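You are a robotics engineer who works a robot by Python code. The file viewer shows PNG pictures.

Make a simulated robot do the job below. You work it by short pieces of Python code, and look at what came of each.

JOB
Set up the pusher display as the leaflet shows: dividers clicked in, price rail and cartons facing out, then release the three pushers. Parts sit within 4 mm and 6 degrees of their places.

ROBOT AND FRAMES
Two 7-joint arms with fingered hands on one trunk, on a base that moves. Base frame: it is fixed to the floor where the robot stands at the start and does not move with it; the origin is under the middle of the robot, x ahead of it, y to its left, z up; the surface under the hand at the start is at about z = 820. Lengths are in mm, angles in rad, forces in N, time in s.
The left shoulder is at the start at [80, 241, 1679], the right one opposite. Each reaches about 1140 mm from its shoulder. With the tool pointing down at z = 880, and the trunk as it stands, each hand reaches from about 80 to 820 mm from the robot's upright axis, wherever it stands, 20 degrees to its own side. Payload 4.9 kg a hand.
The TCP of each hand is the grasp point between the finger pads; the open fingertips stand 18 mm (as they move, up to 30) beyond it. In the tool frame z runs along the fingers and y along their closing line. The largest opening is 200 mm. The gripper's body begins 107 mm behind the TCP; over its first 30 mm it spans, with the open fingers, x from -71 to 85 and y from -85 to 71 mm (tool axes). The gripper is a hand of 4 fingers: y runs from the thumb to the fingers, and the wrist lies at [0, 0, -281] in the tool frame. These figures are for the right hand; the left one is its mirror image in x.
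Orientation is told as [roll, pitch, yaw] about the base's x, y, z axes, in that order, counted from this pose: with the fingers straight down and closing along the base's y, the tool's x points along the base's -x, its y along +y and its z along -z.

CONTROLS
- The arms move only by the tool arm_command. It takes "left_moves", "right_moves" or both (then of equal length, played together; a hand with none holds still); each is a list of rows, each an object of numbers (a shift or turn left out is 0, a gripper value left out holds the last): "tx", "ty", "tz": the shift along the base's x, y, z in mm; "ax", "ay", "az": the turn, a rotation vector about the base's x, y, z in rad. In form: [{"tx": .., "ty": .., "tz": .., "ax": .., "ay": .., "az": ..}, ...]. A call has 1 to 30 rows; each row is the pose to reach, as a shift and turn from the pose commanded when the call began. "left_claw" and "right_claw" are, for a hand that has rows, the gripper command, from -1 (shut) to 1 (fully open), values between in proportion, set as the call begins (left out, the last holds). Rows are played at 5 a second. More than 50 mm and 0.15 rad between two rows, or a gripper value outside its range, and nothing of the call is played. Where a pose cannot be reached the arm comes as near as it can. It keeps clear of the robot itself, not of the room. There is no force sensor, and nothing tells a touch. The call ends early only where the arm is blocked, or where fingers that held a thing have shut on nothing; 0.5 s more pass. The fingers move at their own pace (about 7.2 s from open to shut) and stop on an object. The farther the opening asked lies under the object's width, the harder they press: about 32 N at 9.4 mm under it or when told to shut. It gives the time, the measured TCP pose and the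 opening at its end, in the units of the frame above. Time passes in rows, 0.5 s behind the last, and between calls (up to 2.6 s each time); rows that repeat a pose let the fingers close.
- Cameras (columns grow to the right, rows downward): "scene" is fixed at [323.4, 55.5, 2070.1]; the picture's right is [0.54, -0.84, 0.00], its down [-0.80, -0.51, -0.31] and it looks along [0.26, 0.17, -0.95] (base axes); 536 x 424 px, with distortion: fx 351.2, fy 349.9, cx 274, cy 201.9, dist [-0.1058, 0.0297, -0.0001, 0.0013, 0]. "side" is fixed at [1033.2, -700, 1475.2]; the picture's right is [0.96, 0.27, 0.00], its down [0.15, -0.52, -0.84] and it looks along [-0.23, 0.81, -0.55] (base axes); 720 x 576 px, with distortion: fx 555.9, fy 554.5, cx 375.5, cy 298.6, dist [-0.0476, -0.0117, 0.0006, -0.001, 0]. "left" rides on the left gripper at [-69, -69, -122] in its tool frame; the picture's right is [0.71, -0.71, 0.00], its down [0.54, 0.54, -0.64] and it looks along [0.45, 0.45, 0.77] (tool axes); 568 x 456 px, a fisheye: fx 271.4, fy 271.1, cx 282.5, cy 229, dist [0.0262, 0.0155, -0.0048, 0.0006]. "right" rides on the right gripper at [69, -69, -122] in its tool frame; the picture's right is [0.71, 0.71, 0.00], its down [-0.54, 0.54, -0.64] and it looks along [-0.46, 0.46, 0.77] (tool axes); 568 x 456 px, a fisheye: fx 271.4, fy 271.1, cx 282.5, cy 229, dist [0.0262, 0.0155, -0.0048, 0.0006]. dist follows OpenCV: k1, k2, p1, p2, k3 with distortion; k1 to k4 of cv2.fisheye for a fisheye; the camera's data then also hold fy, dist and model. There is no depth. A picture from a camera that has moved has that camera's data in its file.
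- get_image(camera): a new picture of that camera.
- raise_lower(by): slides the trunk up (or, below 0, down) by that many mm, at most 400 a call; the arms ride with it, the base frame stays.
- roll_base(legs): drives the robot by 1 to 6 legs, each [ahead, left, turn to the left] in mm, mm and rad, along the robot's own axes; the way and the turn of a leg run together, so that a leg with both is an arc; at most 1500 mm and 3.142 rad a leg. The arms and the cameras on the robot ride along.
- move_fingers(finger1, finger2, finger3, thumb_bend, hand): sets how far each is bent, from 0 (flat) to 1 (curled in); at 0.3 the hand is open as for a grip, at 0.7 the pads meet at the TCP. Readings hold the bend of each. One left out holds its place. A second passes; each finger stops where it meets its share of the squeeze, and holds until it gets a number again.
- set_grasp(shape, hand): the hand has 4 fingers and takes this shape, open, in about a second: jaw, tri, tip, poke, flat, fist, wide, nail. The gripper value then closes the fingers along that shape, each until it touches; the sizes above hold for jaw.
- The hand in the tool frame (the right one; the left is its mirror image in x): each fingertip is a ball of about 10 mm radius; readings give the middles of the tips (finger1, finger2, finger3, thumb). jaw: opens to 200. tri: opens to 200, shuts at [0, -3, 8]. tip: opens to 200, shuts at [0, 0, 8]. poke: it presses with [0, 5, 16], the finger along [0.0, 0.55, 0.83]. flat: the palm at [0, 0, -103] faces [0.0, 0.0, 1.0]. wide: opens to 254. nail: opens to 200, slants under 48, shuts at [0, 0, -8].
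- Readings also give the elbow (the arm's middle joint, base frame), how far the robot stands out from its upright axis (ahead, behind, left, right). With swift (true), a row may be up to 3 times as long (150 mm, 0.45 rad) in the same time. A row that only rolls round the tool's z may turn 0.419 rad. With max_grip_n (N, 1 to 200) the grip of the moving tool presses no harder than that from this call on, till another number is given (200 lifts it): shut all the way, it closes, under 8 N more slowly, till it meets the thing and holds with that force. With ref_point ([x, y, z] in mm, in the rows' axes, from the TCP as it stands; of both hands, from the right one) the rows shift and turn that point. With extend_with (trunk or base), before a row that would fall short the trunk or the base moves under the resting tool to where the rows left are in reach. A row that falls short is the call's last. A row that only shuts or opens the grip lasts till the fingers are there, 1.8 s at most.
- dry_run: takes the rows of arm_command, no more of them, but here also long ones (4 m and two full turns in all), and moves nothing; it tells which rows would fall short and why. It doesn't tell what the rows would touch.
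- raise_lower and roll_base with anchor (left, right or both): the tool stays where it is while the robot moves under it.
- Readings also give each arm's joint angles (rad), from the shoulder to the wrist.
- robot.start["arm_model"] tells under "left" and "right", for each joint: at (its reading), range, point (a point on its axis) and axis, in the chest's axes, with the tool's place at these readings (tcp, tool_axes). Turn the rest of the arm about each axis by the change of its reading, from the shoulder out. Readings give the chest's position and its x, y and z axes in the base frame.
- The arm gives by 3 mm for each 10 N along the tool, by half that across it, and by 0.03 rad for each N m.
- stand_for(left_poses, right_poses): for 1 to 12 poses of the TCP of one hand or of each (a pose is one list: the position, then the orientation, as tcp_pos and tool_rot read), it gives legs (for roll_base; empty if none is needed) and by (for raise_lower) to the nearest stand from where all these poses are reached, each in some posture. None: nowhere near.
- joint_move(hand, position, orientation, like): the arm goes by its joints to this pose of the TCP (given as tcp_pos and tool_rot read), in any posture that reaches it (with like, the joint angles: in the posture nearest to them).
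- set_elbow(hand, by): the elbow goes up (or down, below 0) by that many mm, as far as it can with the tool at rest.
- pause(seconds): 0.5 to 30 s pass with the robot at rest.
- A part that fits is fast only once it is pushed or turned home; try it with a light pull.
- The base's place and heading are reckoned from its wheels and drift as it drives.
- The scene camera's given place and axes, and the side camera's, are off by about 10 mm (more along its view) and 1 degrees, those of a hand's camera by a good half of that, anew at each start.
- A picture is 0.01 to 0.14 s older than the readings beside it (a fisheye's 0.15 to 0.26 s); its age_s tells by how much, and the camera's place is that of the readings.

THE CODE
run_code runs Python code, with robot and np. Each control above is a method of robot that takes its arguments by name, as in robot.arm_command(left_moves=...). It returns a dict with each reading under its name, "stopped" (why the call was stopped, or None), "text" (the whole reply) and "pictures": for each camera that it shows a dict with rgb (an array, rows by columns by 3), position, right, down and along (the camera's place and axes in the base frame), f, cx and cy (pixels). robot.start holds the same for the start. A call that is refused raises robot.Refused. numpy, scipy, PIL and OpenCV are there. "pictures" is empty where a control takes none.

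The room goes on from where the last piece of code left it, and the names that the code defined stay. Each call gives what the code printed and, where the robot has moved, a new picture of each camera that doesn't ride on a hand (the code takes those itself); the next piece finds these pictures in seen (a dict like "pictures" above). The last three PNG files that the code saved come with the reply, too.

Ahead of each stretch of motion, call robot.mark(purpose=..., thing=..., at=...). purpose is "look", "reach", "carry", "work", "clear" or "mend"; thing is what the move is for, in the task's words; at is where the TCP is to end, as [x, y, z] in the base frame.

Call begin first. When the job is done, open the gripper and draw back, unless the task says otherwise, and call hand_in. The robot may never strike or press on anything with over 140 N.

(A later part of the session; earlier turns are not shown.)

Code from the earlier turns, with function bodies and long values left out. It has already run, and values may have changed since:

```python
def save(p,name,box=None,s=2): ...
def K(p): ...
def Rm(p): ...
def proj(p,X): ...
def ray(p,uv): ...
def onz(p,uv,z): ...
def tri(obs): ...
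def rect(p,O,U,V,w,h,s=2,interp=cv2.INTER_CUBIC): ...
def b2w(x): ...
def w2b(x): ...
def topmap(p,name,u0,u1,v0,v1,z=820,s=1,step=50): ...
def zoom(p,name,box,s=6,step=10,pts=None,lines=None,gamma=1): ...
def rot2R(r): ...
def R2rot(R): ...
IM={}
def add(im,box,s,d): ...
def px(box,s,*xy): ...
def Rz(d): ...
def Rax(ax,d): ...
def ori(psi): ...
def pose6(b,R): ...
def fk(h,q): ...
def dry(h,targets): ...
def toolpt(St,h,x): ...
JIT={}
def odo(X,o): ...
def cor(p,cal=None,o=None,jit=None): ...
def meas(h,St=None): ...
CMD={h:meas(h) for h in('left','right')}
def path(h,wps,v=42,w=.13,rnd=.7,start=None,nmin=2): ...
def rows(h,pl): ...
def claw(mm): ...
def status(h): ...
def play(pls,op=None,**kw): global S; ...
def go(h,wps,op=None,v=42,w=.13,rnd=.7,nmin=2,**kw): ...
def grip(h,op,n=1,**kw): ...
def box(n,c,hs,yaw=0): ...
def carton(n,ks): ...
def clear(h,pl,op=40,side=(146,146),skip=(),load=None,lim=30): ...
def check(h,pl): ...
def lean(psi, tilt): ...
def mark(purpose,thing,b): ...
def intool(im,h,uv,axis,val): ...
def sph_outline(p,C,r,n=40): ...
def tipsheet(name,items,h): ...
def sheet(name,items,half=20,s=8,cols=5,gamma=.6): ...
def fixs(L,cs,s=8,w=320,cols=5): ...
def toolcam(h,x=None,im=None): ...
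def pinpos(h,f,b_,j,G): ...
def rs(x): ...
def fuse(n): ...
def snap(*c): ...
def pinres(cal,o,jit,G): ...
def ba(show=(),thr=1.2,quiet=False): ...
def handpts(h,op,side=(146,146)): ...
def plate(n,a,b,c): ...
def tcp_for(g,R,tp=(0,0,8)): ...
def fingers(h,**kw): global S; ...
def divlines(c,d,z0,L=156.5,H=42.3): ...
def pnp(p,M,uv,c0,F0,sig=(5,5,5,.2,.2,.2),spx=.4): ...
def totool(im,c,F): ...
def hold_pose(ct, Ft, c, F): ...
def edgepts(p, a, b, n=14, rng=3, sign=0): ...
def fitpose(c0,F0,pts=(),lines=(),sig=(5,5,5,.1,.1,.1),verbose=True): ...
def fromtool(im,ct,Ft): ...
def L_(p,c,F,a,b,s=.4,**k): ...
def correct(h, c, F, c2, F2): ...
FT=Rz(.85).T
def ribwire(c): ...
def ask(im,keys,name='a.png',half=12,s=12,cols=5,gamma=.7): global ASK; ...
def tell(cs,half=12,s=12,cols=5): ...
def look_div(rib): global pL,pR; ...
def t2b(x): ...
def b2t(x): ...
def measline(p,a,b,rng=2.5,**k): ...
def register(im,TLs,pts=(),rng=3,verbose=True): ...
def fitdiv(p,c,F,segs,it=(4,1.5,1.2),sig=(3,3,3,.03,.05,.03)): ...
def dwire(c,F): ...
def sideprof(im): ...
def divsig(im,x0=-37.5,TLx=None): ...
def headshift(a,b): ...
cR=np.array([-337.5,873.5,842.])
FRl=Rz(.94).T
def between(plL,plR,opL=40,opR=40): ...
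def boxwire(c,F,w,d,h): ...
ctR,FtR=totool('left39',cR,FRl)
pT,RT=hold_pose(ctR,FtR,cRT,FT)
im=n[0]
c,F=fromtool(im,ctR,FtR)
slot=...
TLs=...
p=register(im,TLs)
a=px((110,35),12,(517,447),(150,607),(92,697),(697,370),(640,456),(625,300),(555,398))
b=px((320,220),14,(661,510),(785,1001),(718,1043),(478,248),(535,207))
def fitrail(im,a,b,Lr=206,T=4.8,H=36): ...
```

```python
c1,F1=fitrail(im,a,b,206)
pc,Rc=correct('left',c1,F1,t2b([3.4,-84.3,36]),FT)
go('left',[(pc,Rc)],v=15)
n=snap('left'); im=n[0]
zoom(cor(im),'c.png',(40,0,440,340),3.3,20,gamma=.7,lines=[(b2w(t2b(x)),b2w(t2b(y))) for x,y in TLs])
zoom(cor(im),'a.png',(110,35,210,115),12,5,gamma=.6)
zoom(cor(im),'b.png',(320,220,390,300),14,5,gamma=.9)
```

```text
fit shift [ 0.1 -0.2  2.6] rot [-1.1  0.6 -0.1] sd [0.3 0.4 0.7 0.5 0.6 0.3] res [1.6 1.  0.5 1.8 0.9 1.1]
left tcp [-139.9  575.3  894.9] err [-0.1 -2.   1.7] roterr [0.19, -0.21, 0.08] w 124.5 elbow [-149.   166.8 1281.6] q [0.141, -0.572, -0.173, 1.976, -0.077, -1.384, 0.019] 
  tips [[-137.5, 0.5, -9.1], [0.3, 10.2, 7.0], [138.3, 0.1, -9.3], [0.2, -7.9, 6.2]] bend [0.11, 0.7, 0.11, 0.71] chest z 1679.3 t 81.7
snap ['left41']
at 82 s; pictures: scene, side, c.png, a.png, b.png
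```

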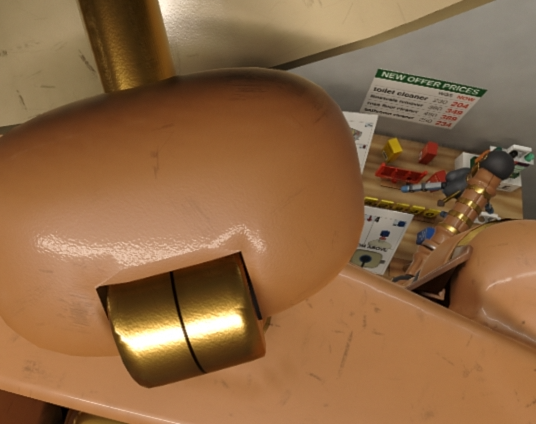

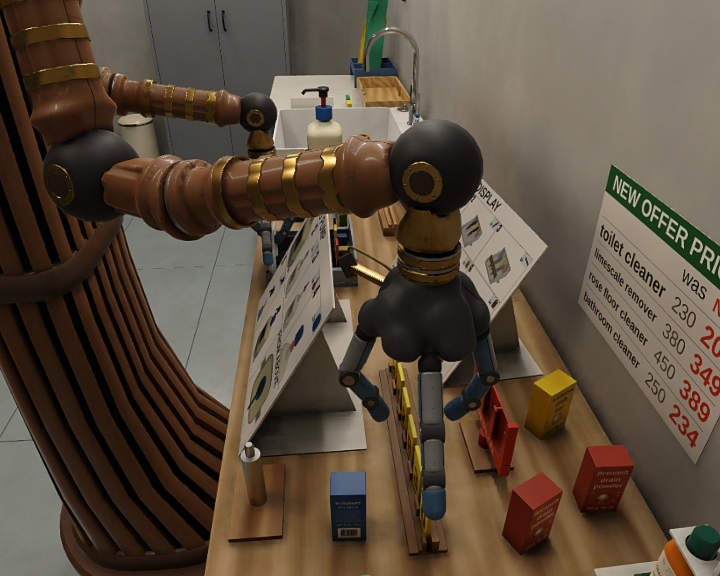

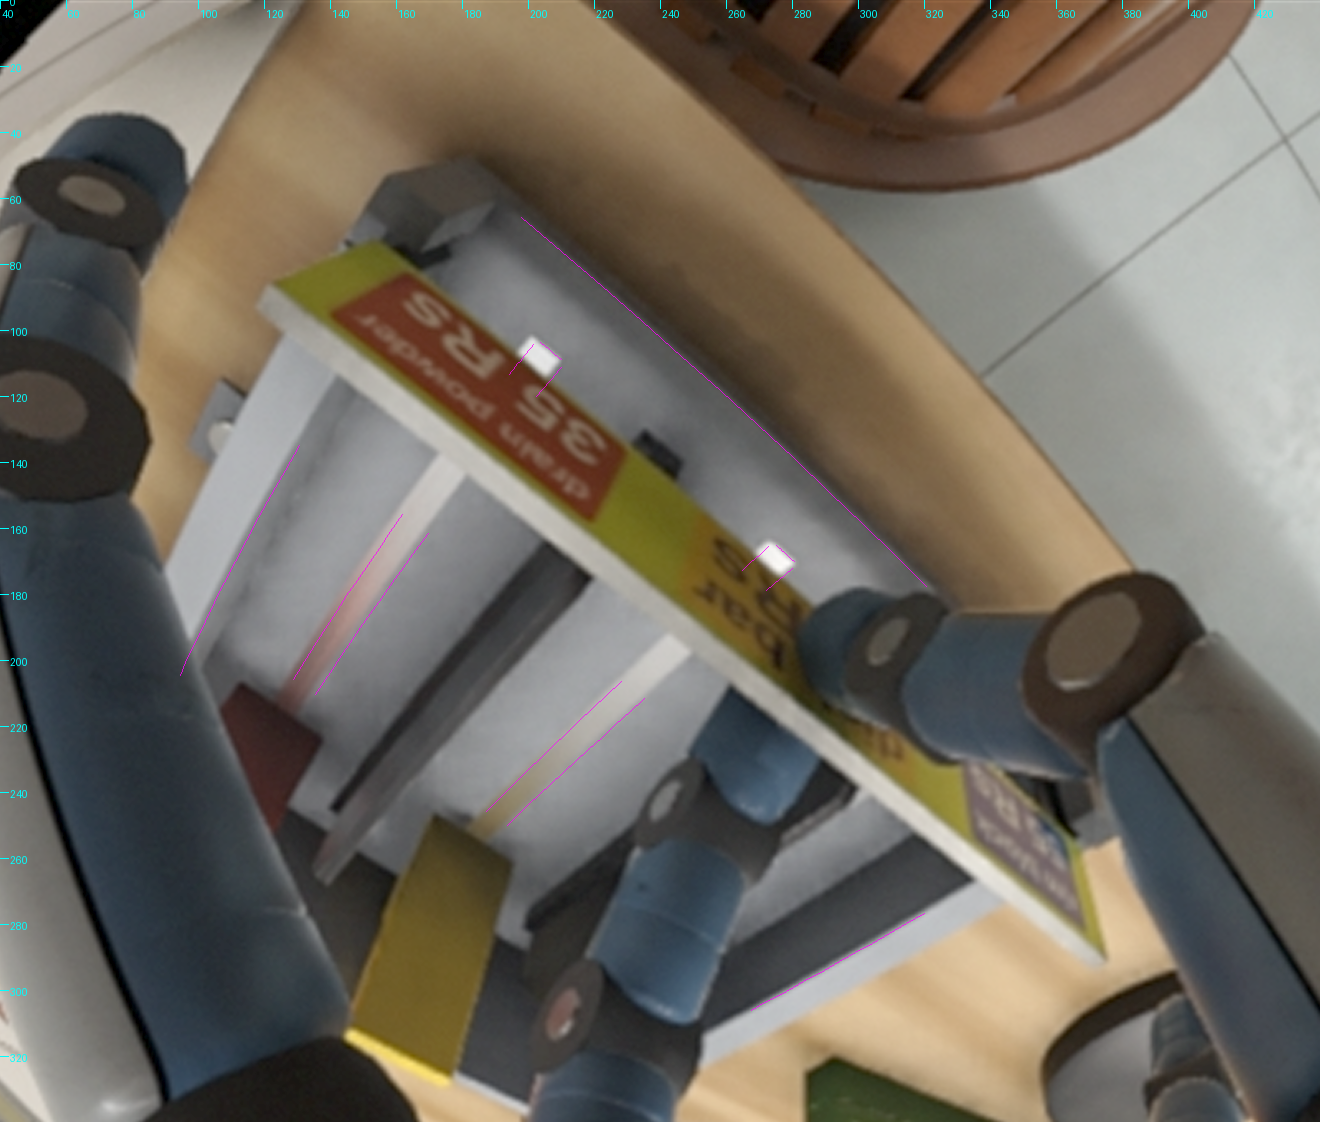

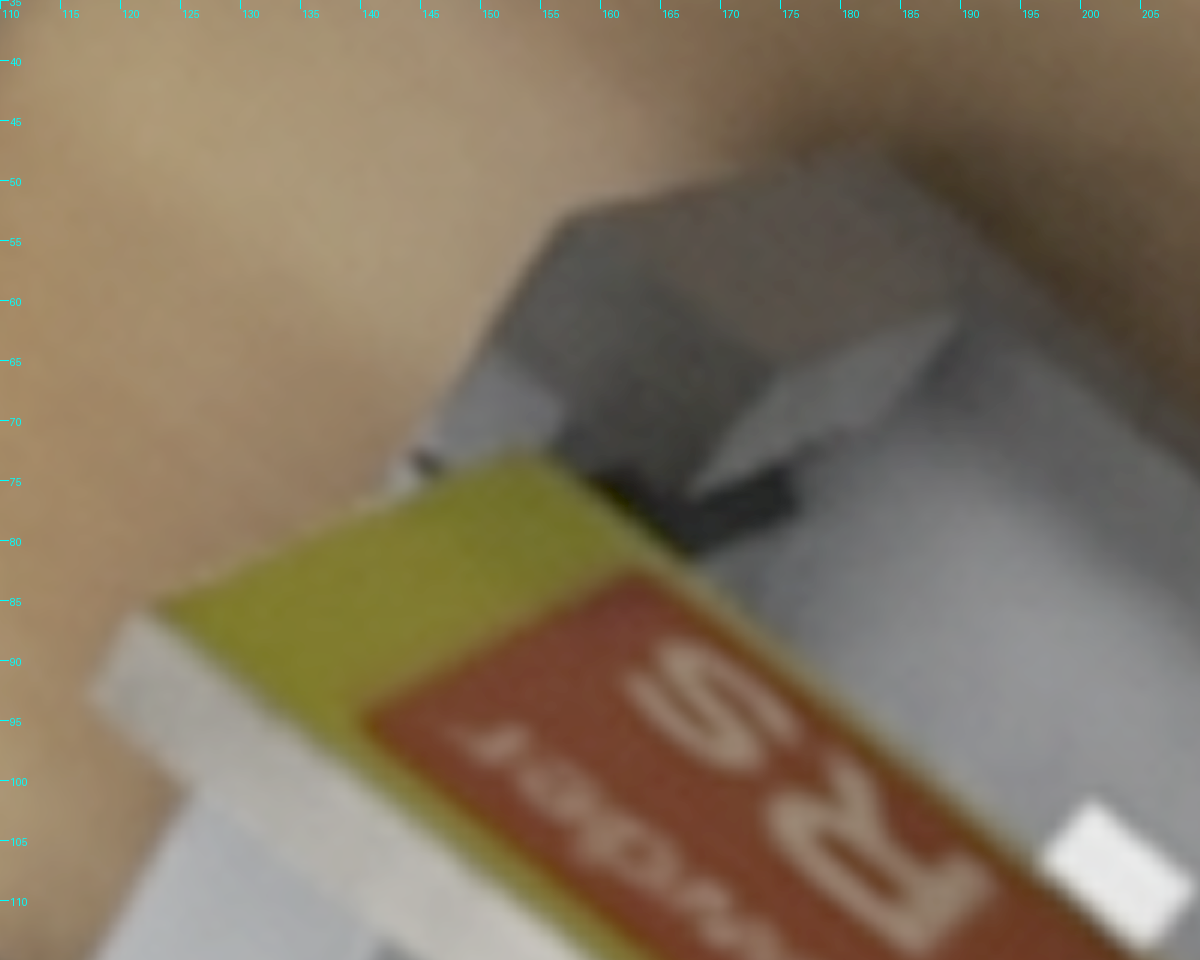

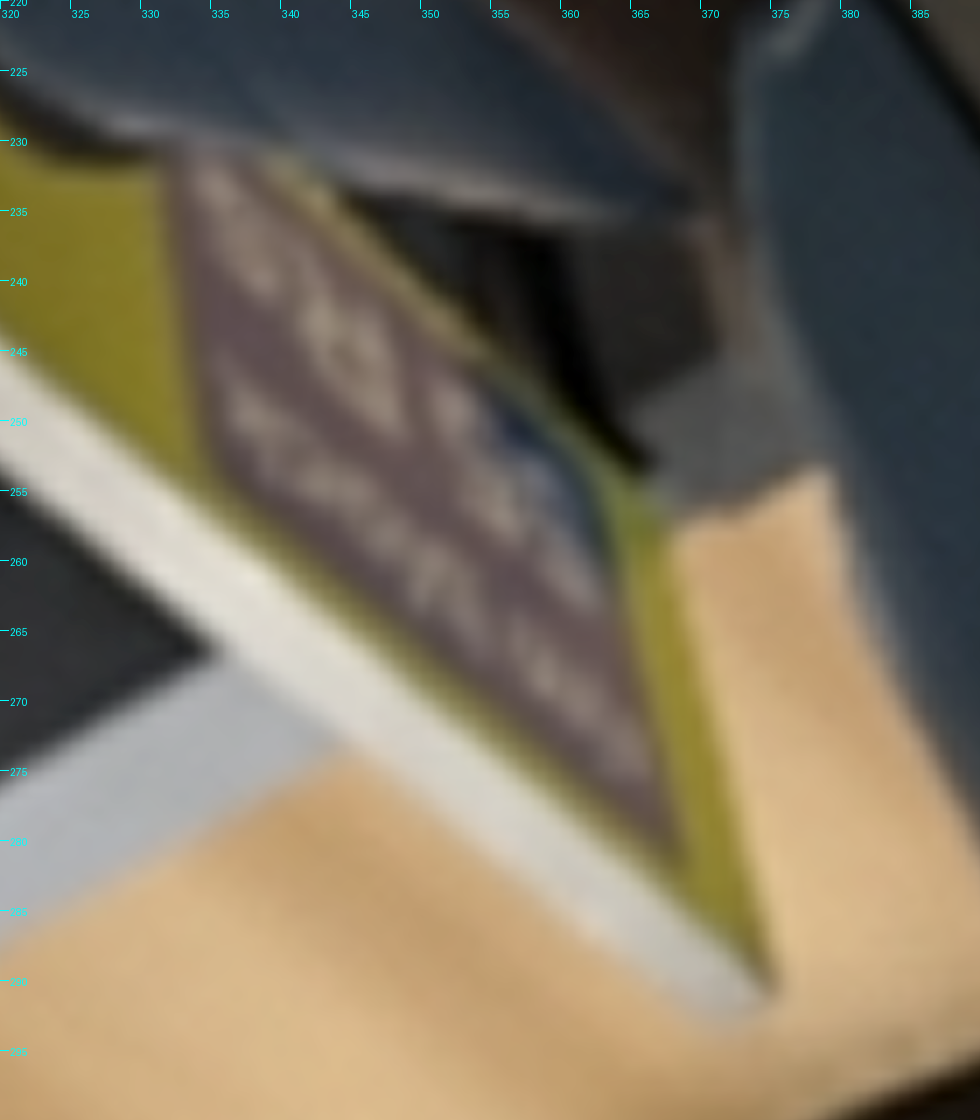

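```python
TL2=[t for i,t in enumerate(TLs) if i not in(5,6,7,8)]+[((67.4,-77,.2),(67.4,-73,.2)),((75.4,-77,.2),(75.4,-73,.2)),((4,-77,.2),(4,-73,.2)),((-4,-77,.2),(-4,-73,.2))]
p=register(im,TL2)
c1,F1=fitrail(im,a,b,206); print([b2t(c1+np.array([x,0,z])@F1) for x in(-103,103) for z in (0,36)])
a2=px((110,35),12,(567,408),(487,350),(412,450),(567,213)); b2=px((320,220),14,(655,467))
for z in (28,30,32): print(z,[b2t(w2b(x)) for x in onz(p,np.r_[a2,b2],828.1+z)] )
p40=cor('left40')
print(b2t(w2b(tri([(p40,a[3]),(p,a2[0])])[0])),b2t(w2b(tri([(p40,a[6]),(p,a2[2])])[0])))
sl=[(b2w(t2b(x)),b2w(t2b(y))) for x,y in [((100,-81.1,30),(107.2,-81.1,30)),((107.2,-81.1,30),(107.2,-87.3,30)),((107.2,-87.3,30),(100,-87.3,30)),((-92.6,-81.1,30),(-100.4,-81.1,30)),((-100.4,-81.1,30),(-100.4,-87.3,30)),((-100.4,-87.3,30),(-92.6,-87.3,30)),((-92.6,-87.3,30),(-92.6,-87.3,0)),((-92.6,-81.1,30),(-92.6,-81.1,0)),((100,-81.1,30),(100,-81.1,0)),((100,-87.3,30),(100,-87.3,0))]]
zoom(p,'a.png',(110,35,210,115),12,5,gamma=.6,lines=sl+boxwire(c1,F1,206,4.8,36))
zoom(p,'b.png',(320,220,390,300),14,5,gamma=.6,lines=sl+boxwire(c1,F1,206,4.8,36))
```

```text
reg left41 [-1.   0.4 -1.1] [-0.1, 0.08, 0.05] [1.9 1.2 1.9 1.  0.8 1.3 0.8 3.2 1.  0.5 1.5 1.  1.8]
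fit shift [ 0.1 -0.4  2.6] rot [-1.2  0.6 -0.1] sd [0.3 0.4 0.7 0.5 0.6 0.3] res [1.6 1.  0.5 1.8 0.9 1.1]
[array([-99.3, -84.2,  34.5]), array([-99.5, -84.3,  70.5]), array([106.7, -84.4,  35.3]), array([106.5, -84.5,  71.3])]
28 [array([108.1, -86.7,  28. ]), array([113.4, -86.5,  28. ]), array([113.9, -79.7,  28. ]), array([114. , -94.7,  28. ]), array([-101.8,  -86.3,   28. ])]
30 [array([107.5, -87.5,  30. ]), array([112.8, -87.3,  30. ]), array([113.2, -80.6,  30. ]), array([113.4, -95.4,  30. ]), array([-99.8, -87.1,  30. ])]
32 [array([107. , -88.3,  32. ]), array([112.2, -88.1,  32. ]), array([112.6, -81.5,  32. ]), array([112.8, -96.1,  32. ]), array([-97.7, -87.9,  32. ])]
[107.8 -86.8  28.5] [112.9 -81.1  31. ]
at 82 s; pictures: a.png, b.png
```

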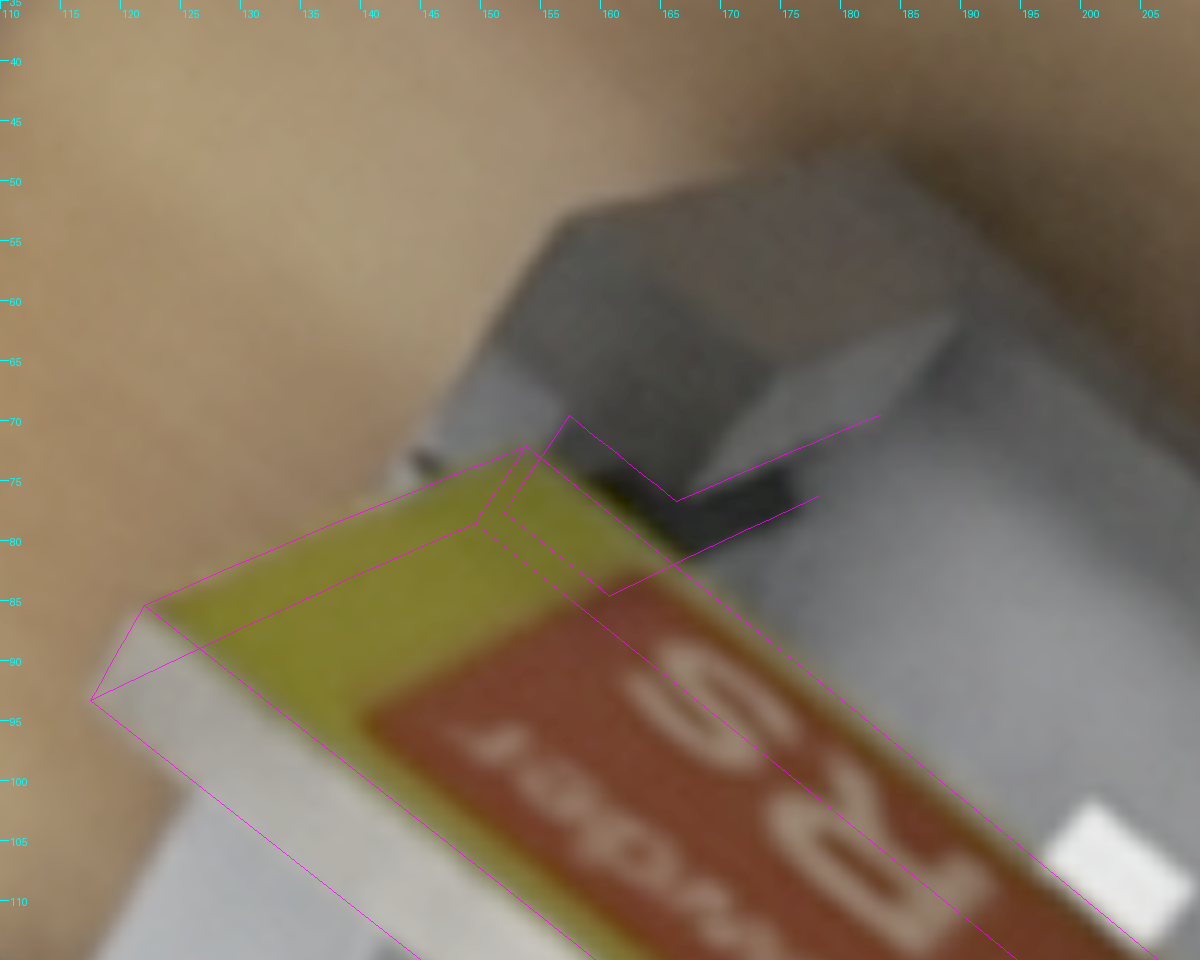

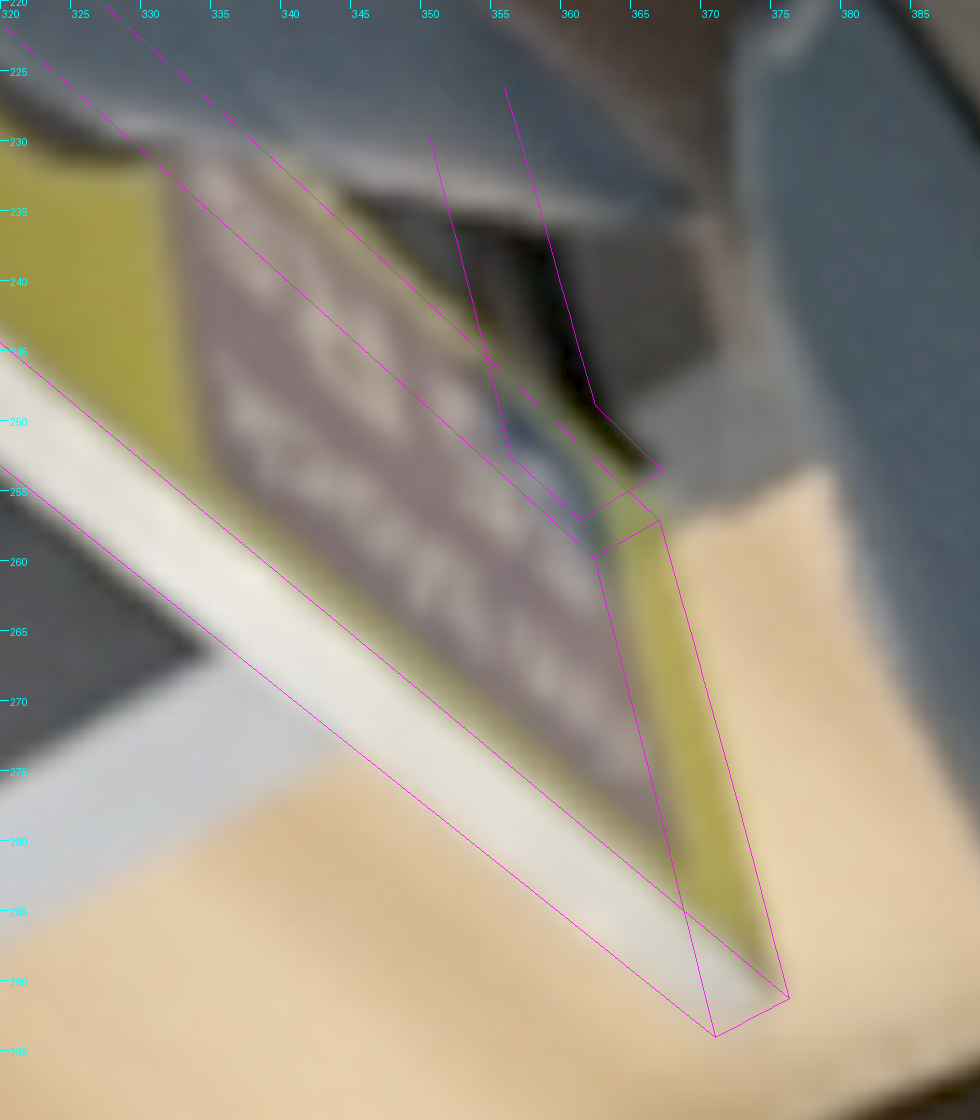

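```python
p0=CMD['left'][0]
go('left',[(p0+[0,0,-14],None)],v=6)
n=snap('left'); im=n[0]
zoom(cor(im),'c.png',(40,0,440,340),3.3,20,gamma=.7)
zoom(cor(im),'a.png',(110,35,210,115),12,5,gamma=.6)
zoom(cor(im),'b.png',(320,220,390,300),14,5,gamma=.9)
```

```text
left tcp [-139.6  575.7  881.4] err [ 0.1 -1.6  2.2] roterr [0.31, -0.32, 0.14] w 124.5 elbow [-154.4  167.4 1280.7] q [0.141, -0.565, -0.169, 1.937, -0.073, -1.351, 0.019] 
  tips [[-137.5, 0.5, -9.1], [0.3, 10.2, 7.0], [138.3, 0.1, -9.3], [0.2, -7.9, 6.2]] bend [0.11, 0.7, 0.11, 0.71] chest z 1679.3 t 82.8
snap ['left42']
at 83 s; pictures: scene, side, c.png, a.png, b.png
```

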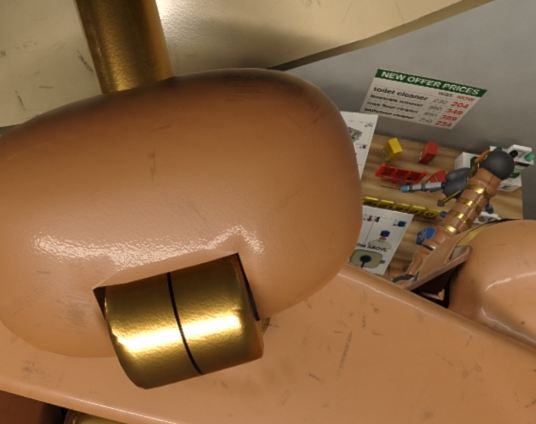

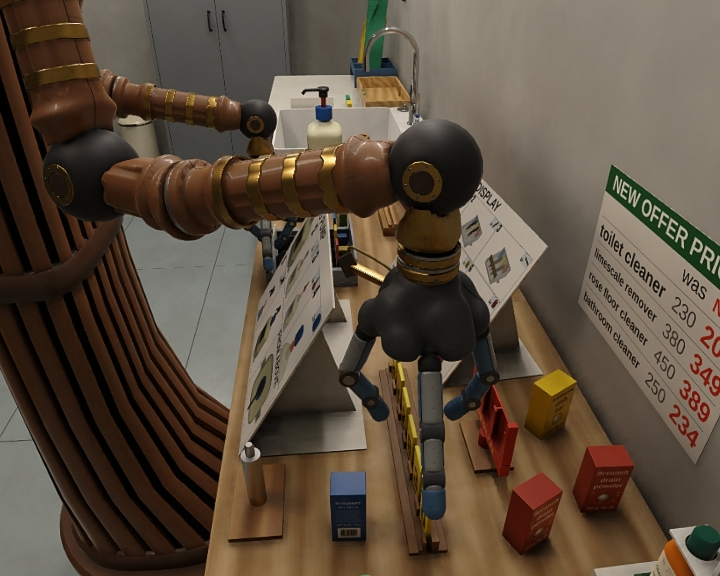

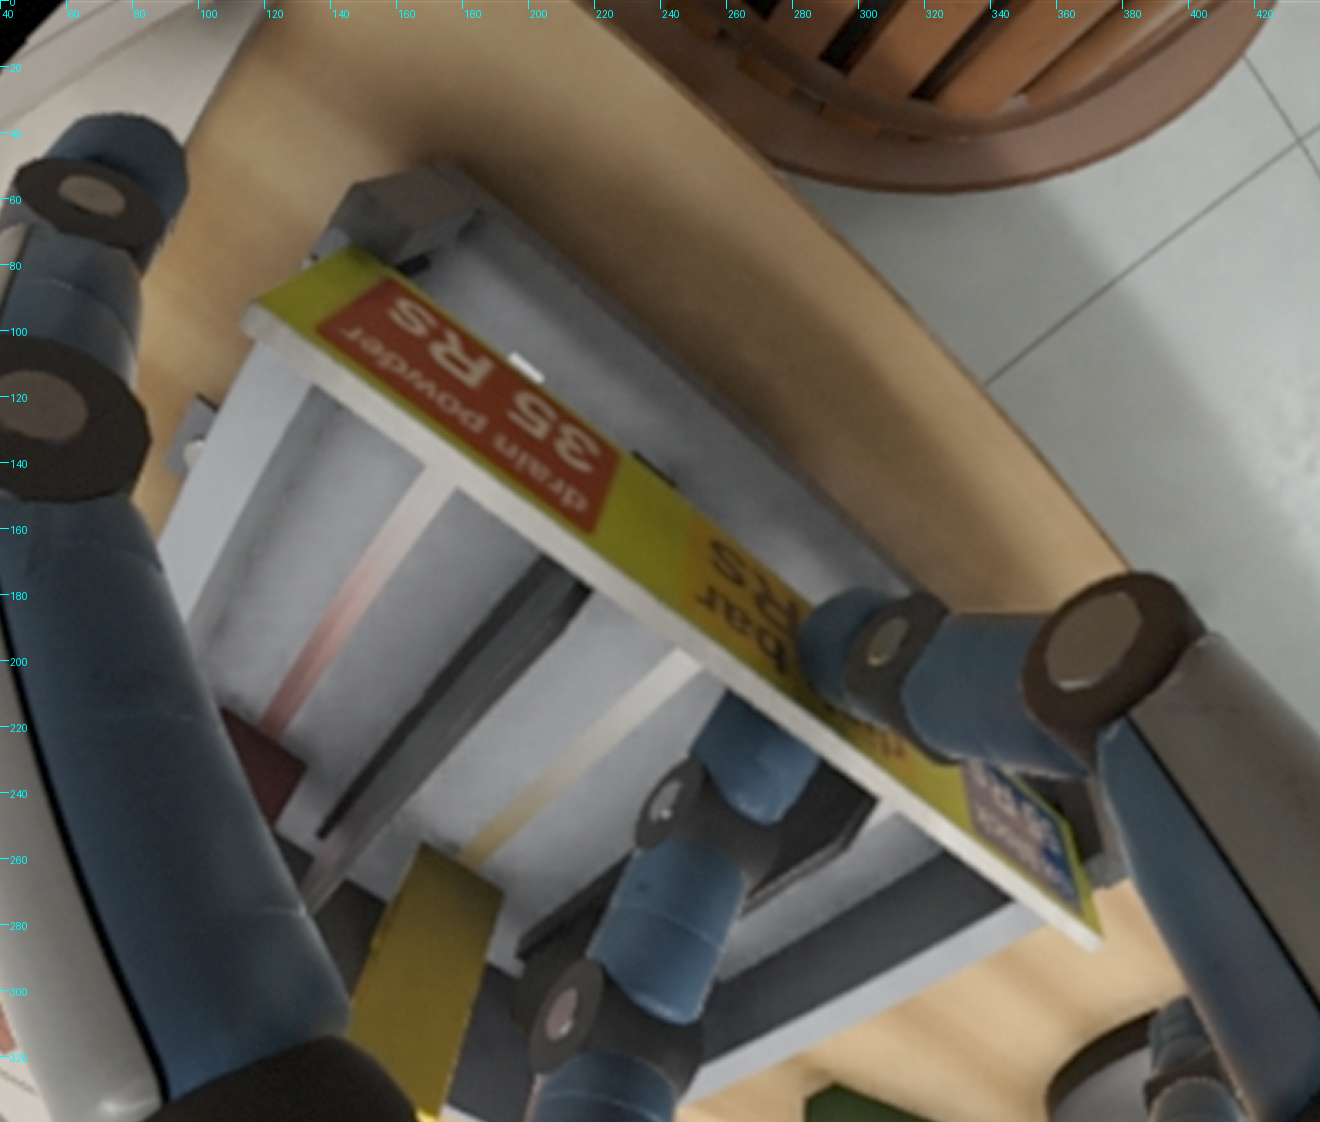

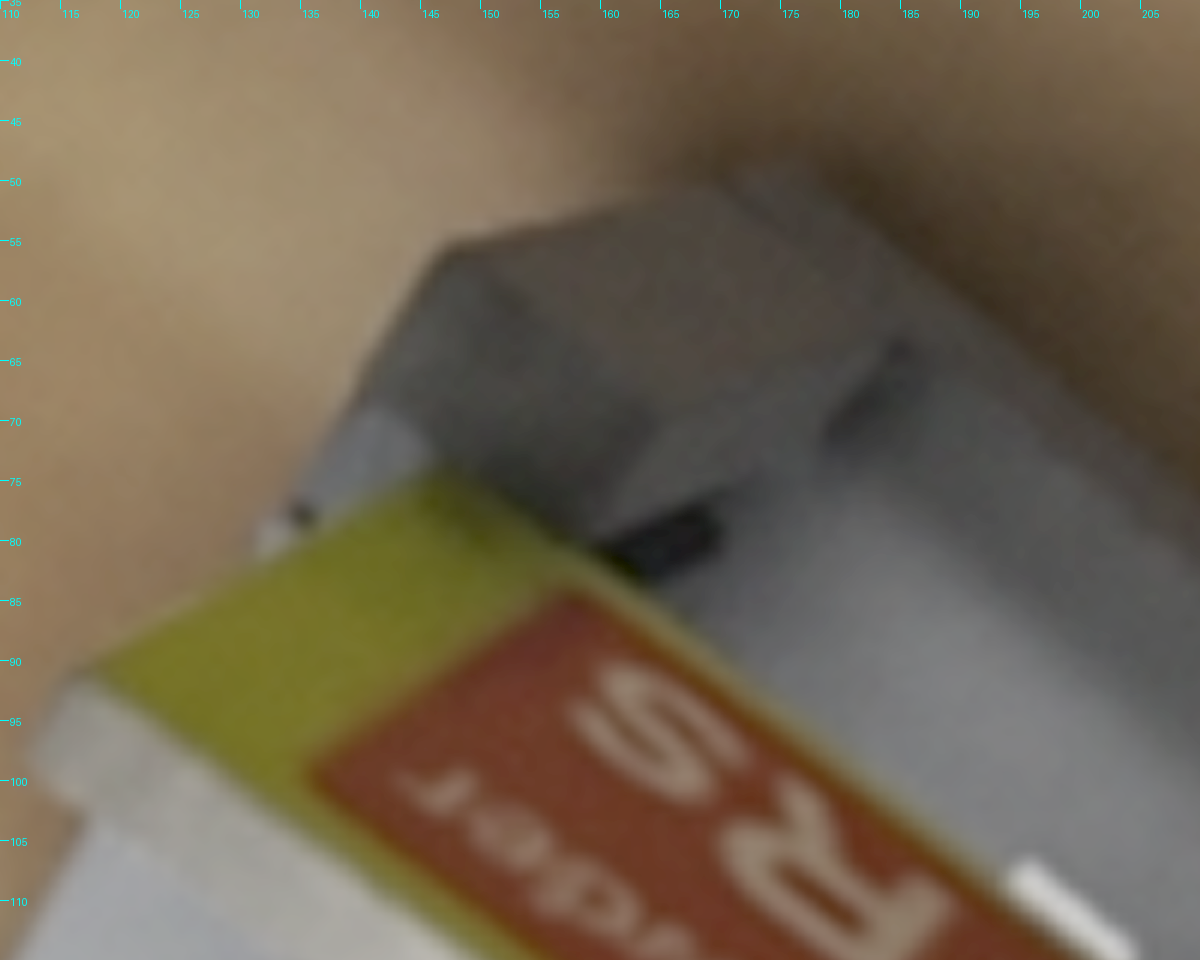

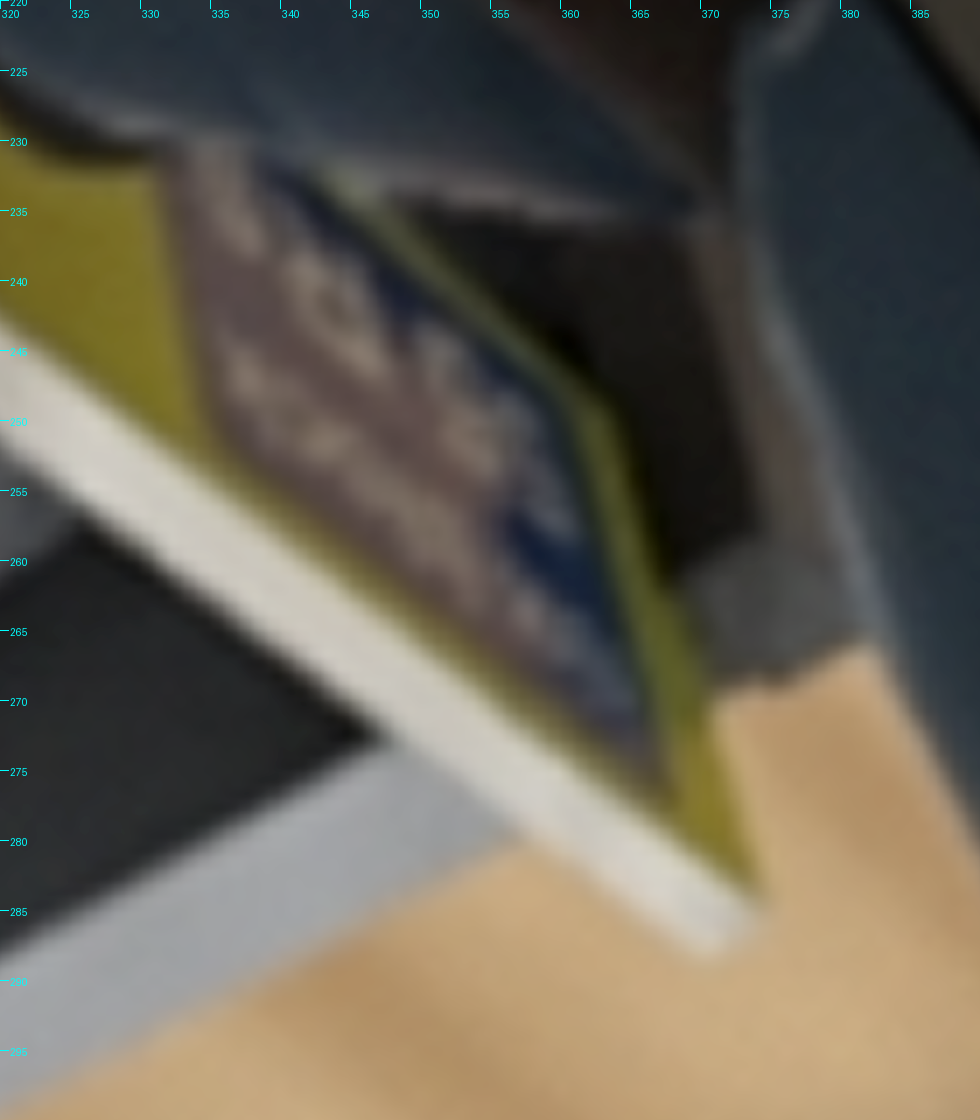

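```python
TL3=[t for i,t in enumerate(TLs) if i not in(5,6,7,8,10)]
p=register(im,TL3)
a3=px((110,35),12,(440,462),(80,668),(20,762)); b3=px((320,220),14,(608,405),(770,917),(705,960))
c1,F1=fitrail(im,a3,b3,206); print([b2t(c1+np.array([x,0,z])@F1) for x in(-103,103) for z in (0,36)])
zoom(p,'a.png',(120,55,180,105),20,5,gamma=.6,lines=sl+boxwire(c1,F1,206,4.8,36))
zoom(p,'c.png',(120,55,180,105),20,5,gamma=.6)
zoom(p,'b.png',(320,220,390,300),14,5,gamma=.6,lines=sl+boxwire(c1,F1,206,4.8,36))
```

```text
reg left42 [-0.6  0.  -0.7] [-0.05, 0.07, 0.03] [1.9 1.2 1.9 0.6 1.4 1.6 3.2 0.2]
fit shift [ 1.2 -0.2  3.8] rot [-0.  -3.9 -0.5] sd [0.3 0.4 0.8 0.5 0.6 0.3] res [0.2 0.4 0.8 6.2 0.6 1.4]
[array([-97.8, -83.5,  14.8]), array([-100.9,  -84.3,   50.6]), array([107.4, -85.3,  32.2]), array([104.4, -86.1,  68. ])]
at 83 s; pictures: a.png, c.png, b.png
```

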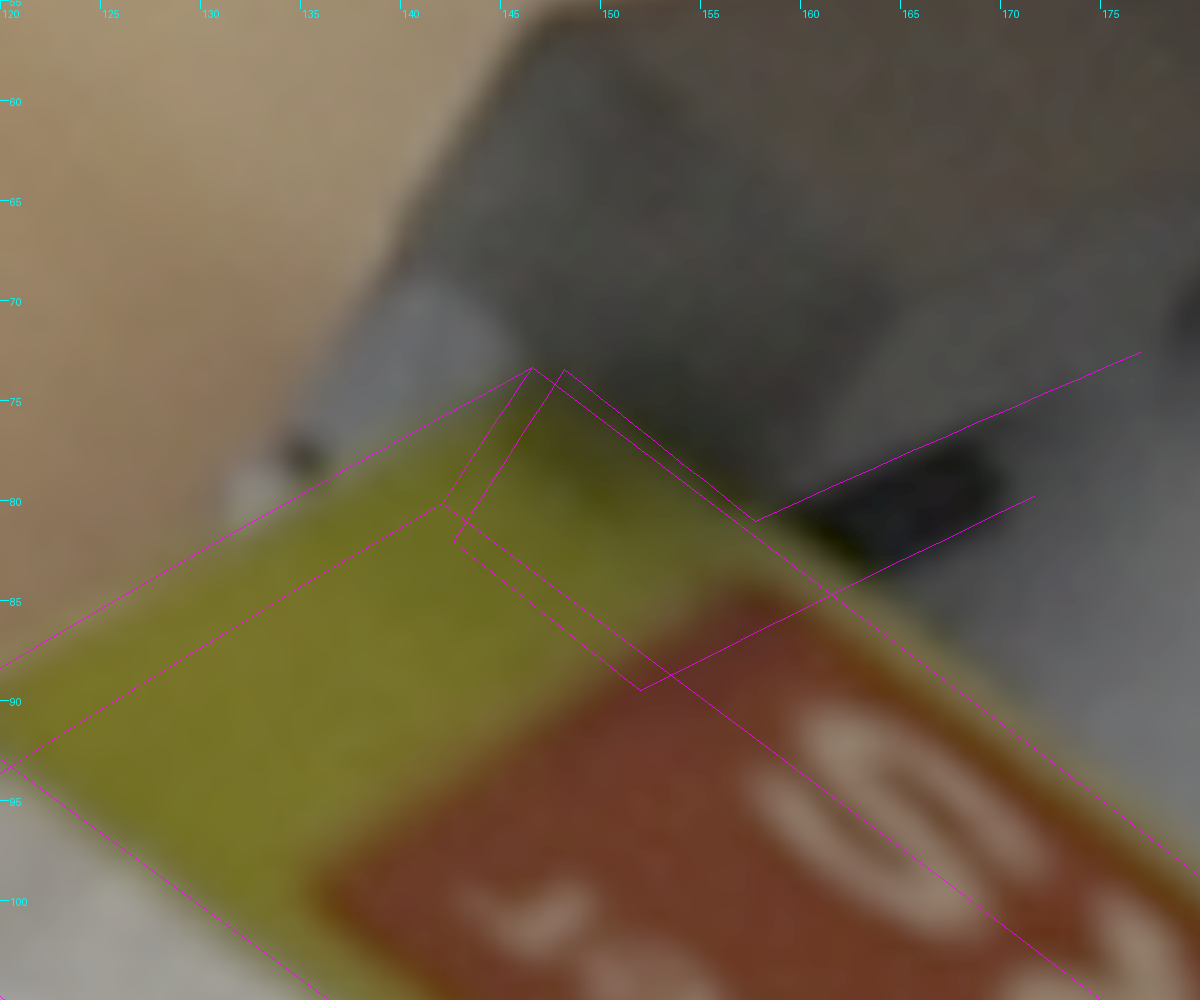

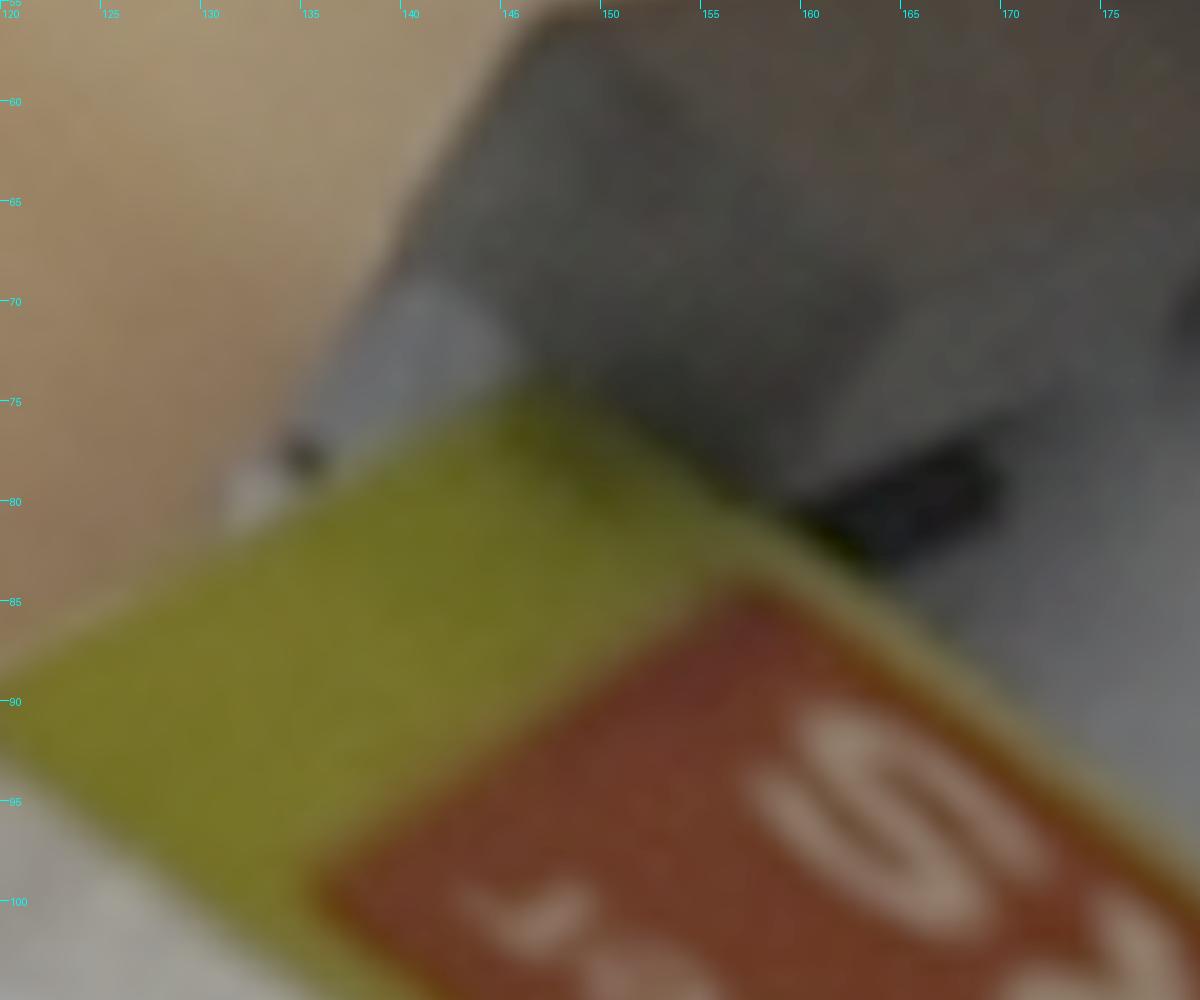

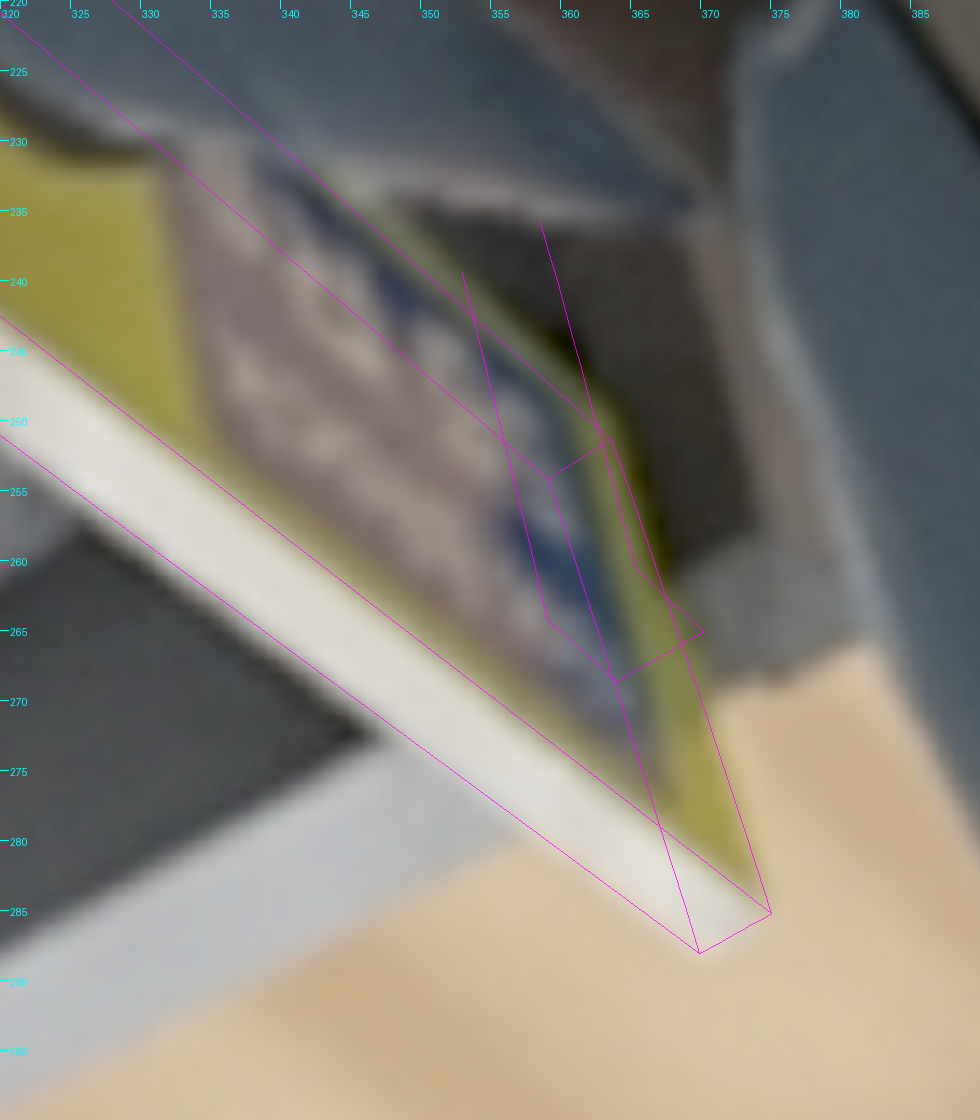

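```python
def fitrail2(im,a,b,Lr=206,T=4.8,H=36,use0=True,sig=(3,3,3,.01,.15,.1)):
    p=cor(im); c,F=fromtool(im,ctR2,FtR2); c=c+w2b(JIT[im][:3]@IM[im]['Rn'])
    pts=[(p,(Lr/2,-T/2,0),a[0],.5)][:use0]+[(p,(Lr/2,-T/2,H),a[1],.5),(p,(Lr/2,T/2,H),a[2],.6),(p,(-Lr/2,-T/2,H),b[1],.4),(p,(-Lr/2,T/2,H),b[2],.4)]
    c,F=fitpose(c,F,pts=pts,sig=sig); print([b2t(c+np.array([x,0,z])@F) for x in(-103,103) for z in (0,36)]); return c,F
c41,F41=fitrail('left41',a,b,206)
ctR2,FtR2=totool('left41',c41-w2b(JIT['left41'][:3]@IM['left41']['Rn']),F41)
c1,F1=fitrail2(im,a3,b3)
q=np.r_[px((120,55),20,(515,350),(400,265),(778,505)),px((320,220),14,(680,570),(752,535),(870,640))]
for z in (30,32): print(z,[b2t(w2b(x)) for x in onz(p,q,828.1+z)] )
for z in (30,32): print(z,[b2t(w2b(x)) for x in onz(p,a3[:1],828.1+z)] )
```

```text
fit shift [ 0.1 -0.4  2.6] rot [-1.2  0.6 -0.1] sd [0.3 0.4 0.7 0.5 0.6 0.3] res [1.6 1.  0.5 1.8 0.9 1.1]
fit shift [1.3 0.1 0.6] rot [ 0.3 -3.7 -0. ] sd [0.3 0.4 0.8 0.5 0.7 0.4] res [0.8 0.8 0.6 0.7 0.8]
[array([-97.7, -84.2,  15.5]), array([-100.3,  -84.6,   51.4]), array([107.8, -84.5,  30.1]), array([105.2, -84.8,  66. ])]
30 [array([108.8, -86.8,  30. ]), array([113.1, -86.7,  30. ]), array([ 99.7, -88.1,  30. ]), array([-94.7, -89.1,  30. ]), array([-95.3, -93.8,  30. ]), array([-108.6,  -94.3,   30. ])]
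32 [array([108.2, -87.7,  32. ]), array([112.4, -87.6,  32. ]), array([ 99.2, -89. ,  32. ]), array([-92.5, -90. ,  32. ]), array([-93.1, -94.6,  32. ]), array([-106.3,  -95.1,   32. ])]
30 [array([108. , -86.7,  30. ])]
32 [array([107.4, -87.6,  32. ])]
at 83 s; pictures: none, as the robot has not moved
```

```python
mark('mend','price rail',pT)
pa,Ra=correct('left',c1,F1,c1+np.array([-1.3,.6,.3])@FT,F1)
pb_,Rb_=correct('left',c1,F1,t2b([3.4,-83.8,16]),FT)
print(pa,pb_,CMD['left'][0])
pl=[(pa,Ra),(pa,Ra)][:1]+path('left',[(pb_,Rb_)],v=4,w=.025,start=(pa,Ra))
clear('left',pl,op=0,side=(138,138),skip=('rail',))
play({'left':pl})
n=snap('left'); im=n[0]
zoom(cor(im),'c.png',(40,0,440,340),3.3,20,gamma=.7)
zoom(cor(im),'a.png',(100,35,200,115),12,5,gamma=.6)
zoom(cor(im),'b.png',(320,220,390,300),14,5,gamma=.9)
```

```text
[-141.   577.9  879.5] [-139.3  578.1  872.9] [-139.7  577.3  879.2]
clear 6 {'leafD': (22, 'f1tip', 5), 'wallR': (16, 'f1tip', 5), 'div1': (21, 'f2tip', 1), 'div2': (29, 'f2tip', 5)}
left tcp [-139.7  577.5  875. ] err [-0.4 -0.6  2.1] roterr [0.13, 0.07, 0.02] w 124.5 elbow [-153.2  175.8 1276.2] q [0.138, -0.548, -0.216, 1.908, -0.175, -1.36, 0.086] 
  tips [[-137.5, 0.5, -9.1], [0.3, 10.2, 7.0], [138.3, 0.1, -9.3], [0.2, -7.9, 6.2]] bend [0.11, 0.7, 0.11, 0.71] chest z 1679.3 t 84.2
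snap ['left43']
at 84 s; pictures: scene, side, c.png, a.png, b.png
```

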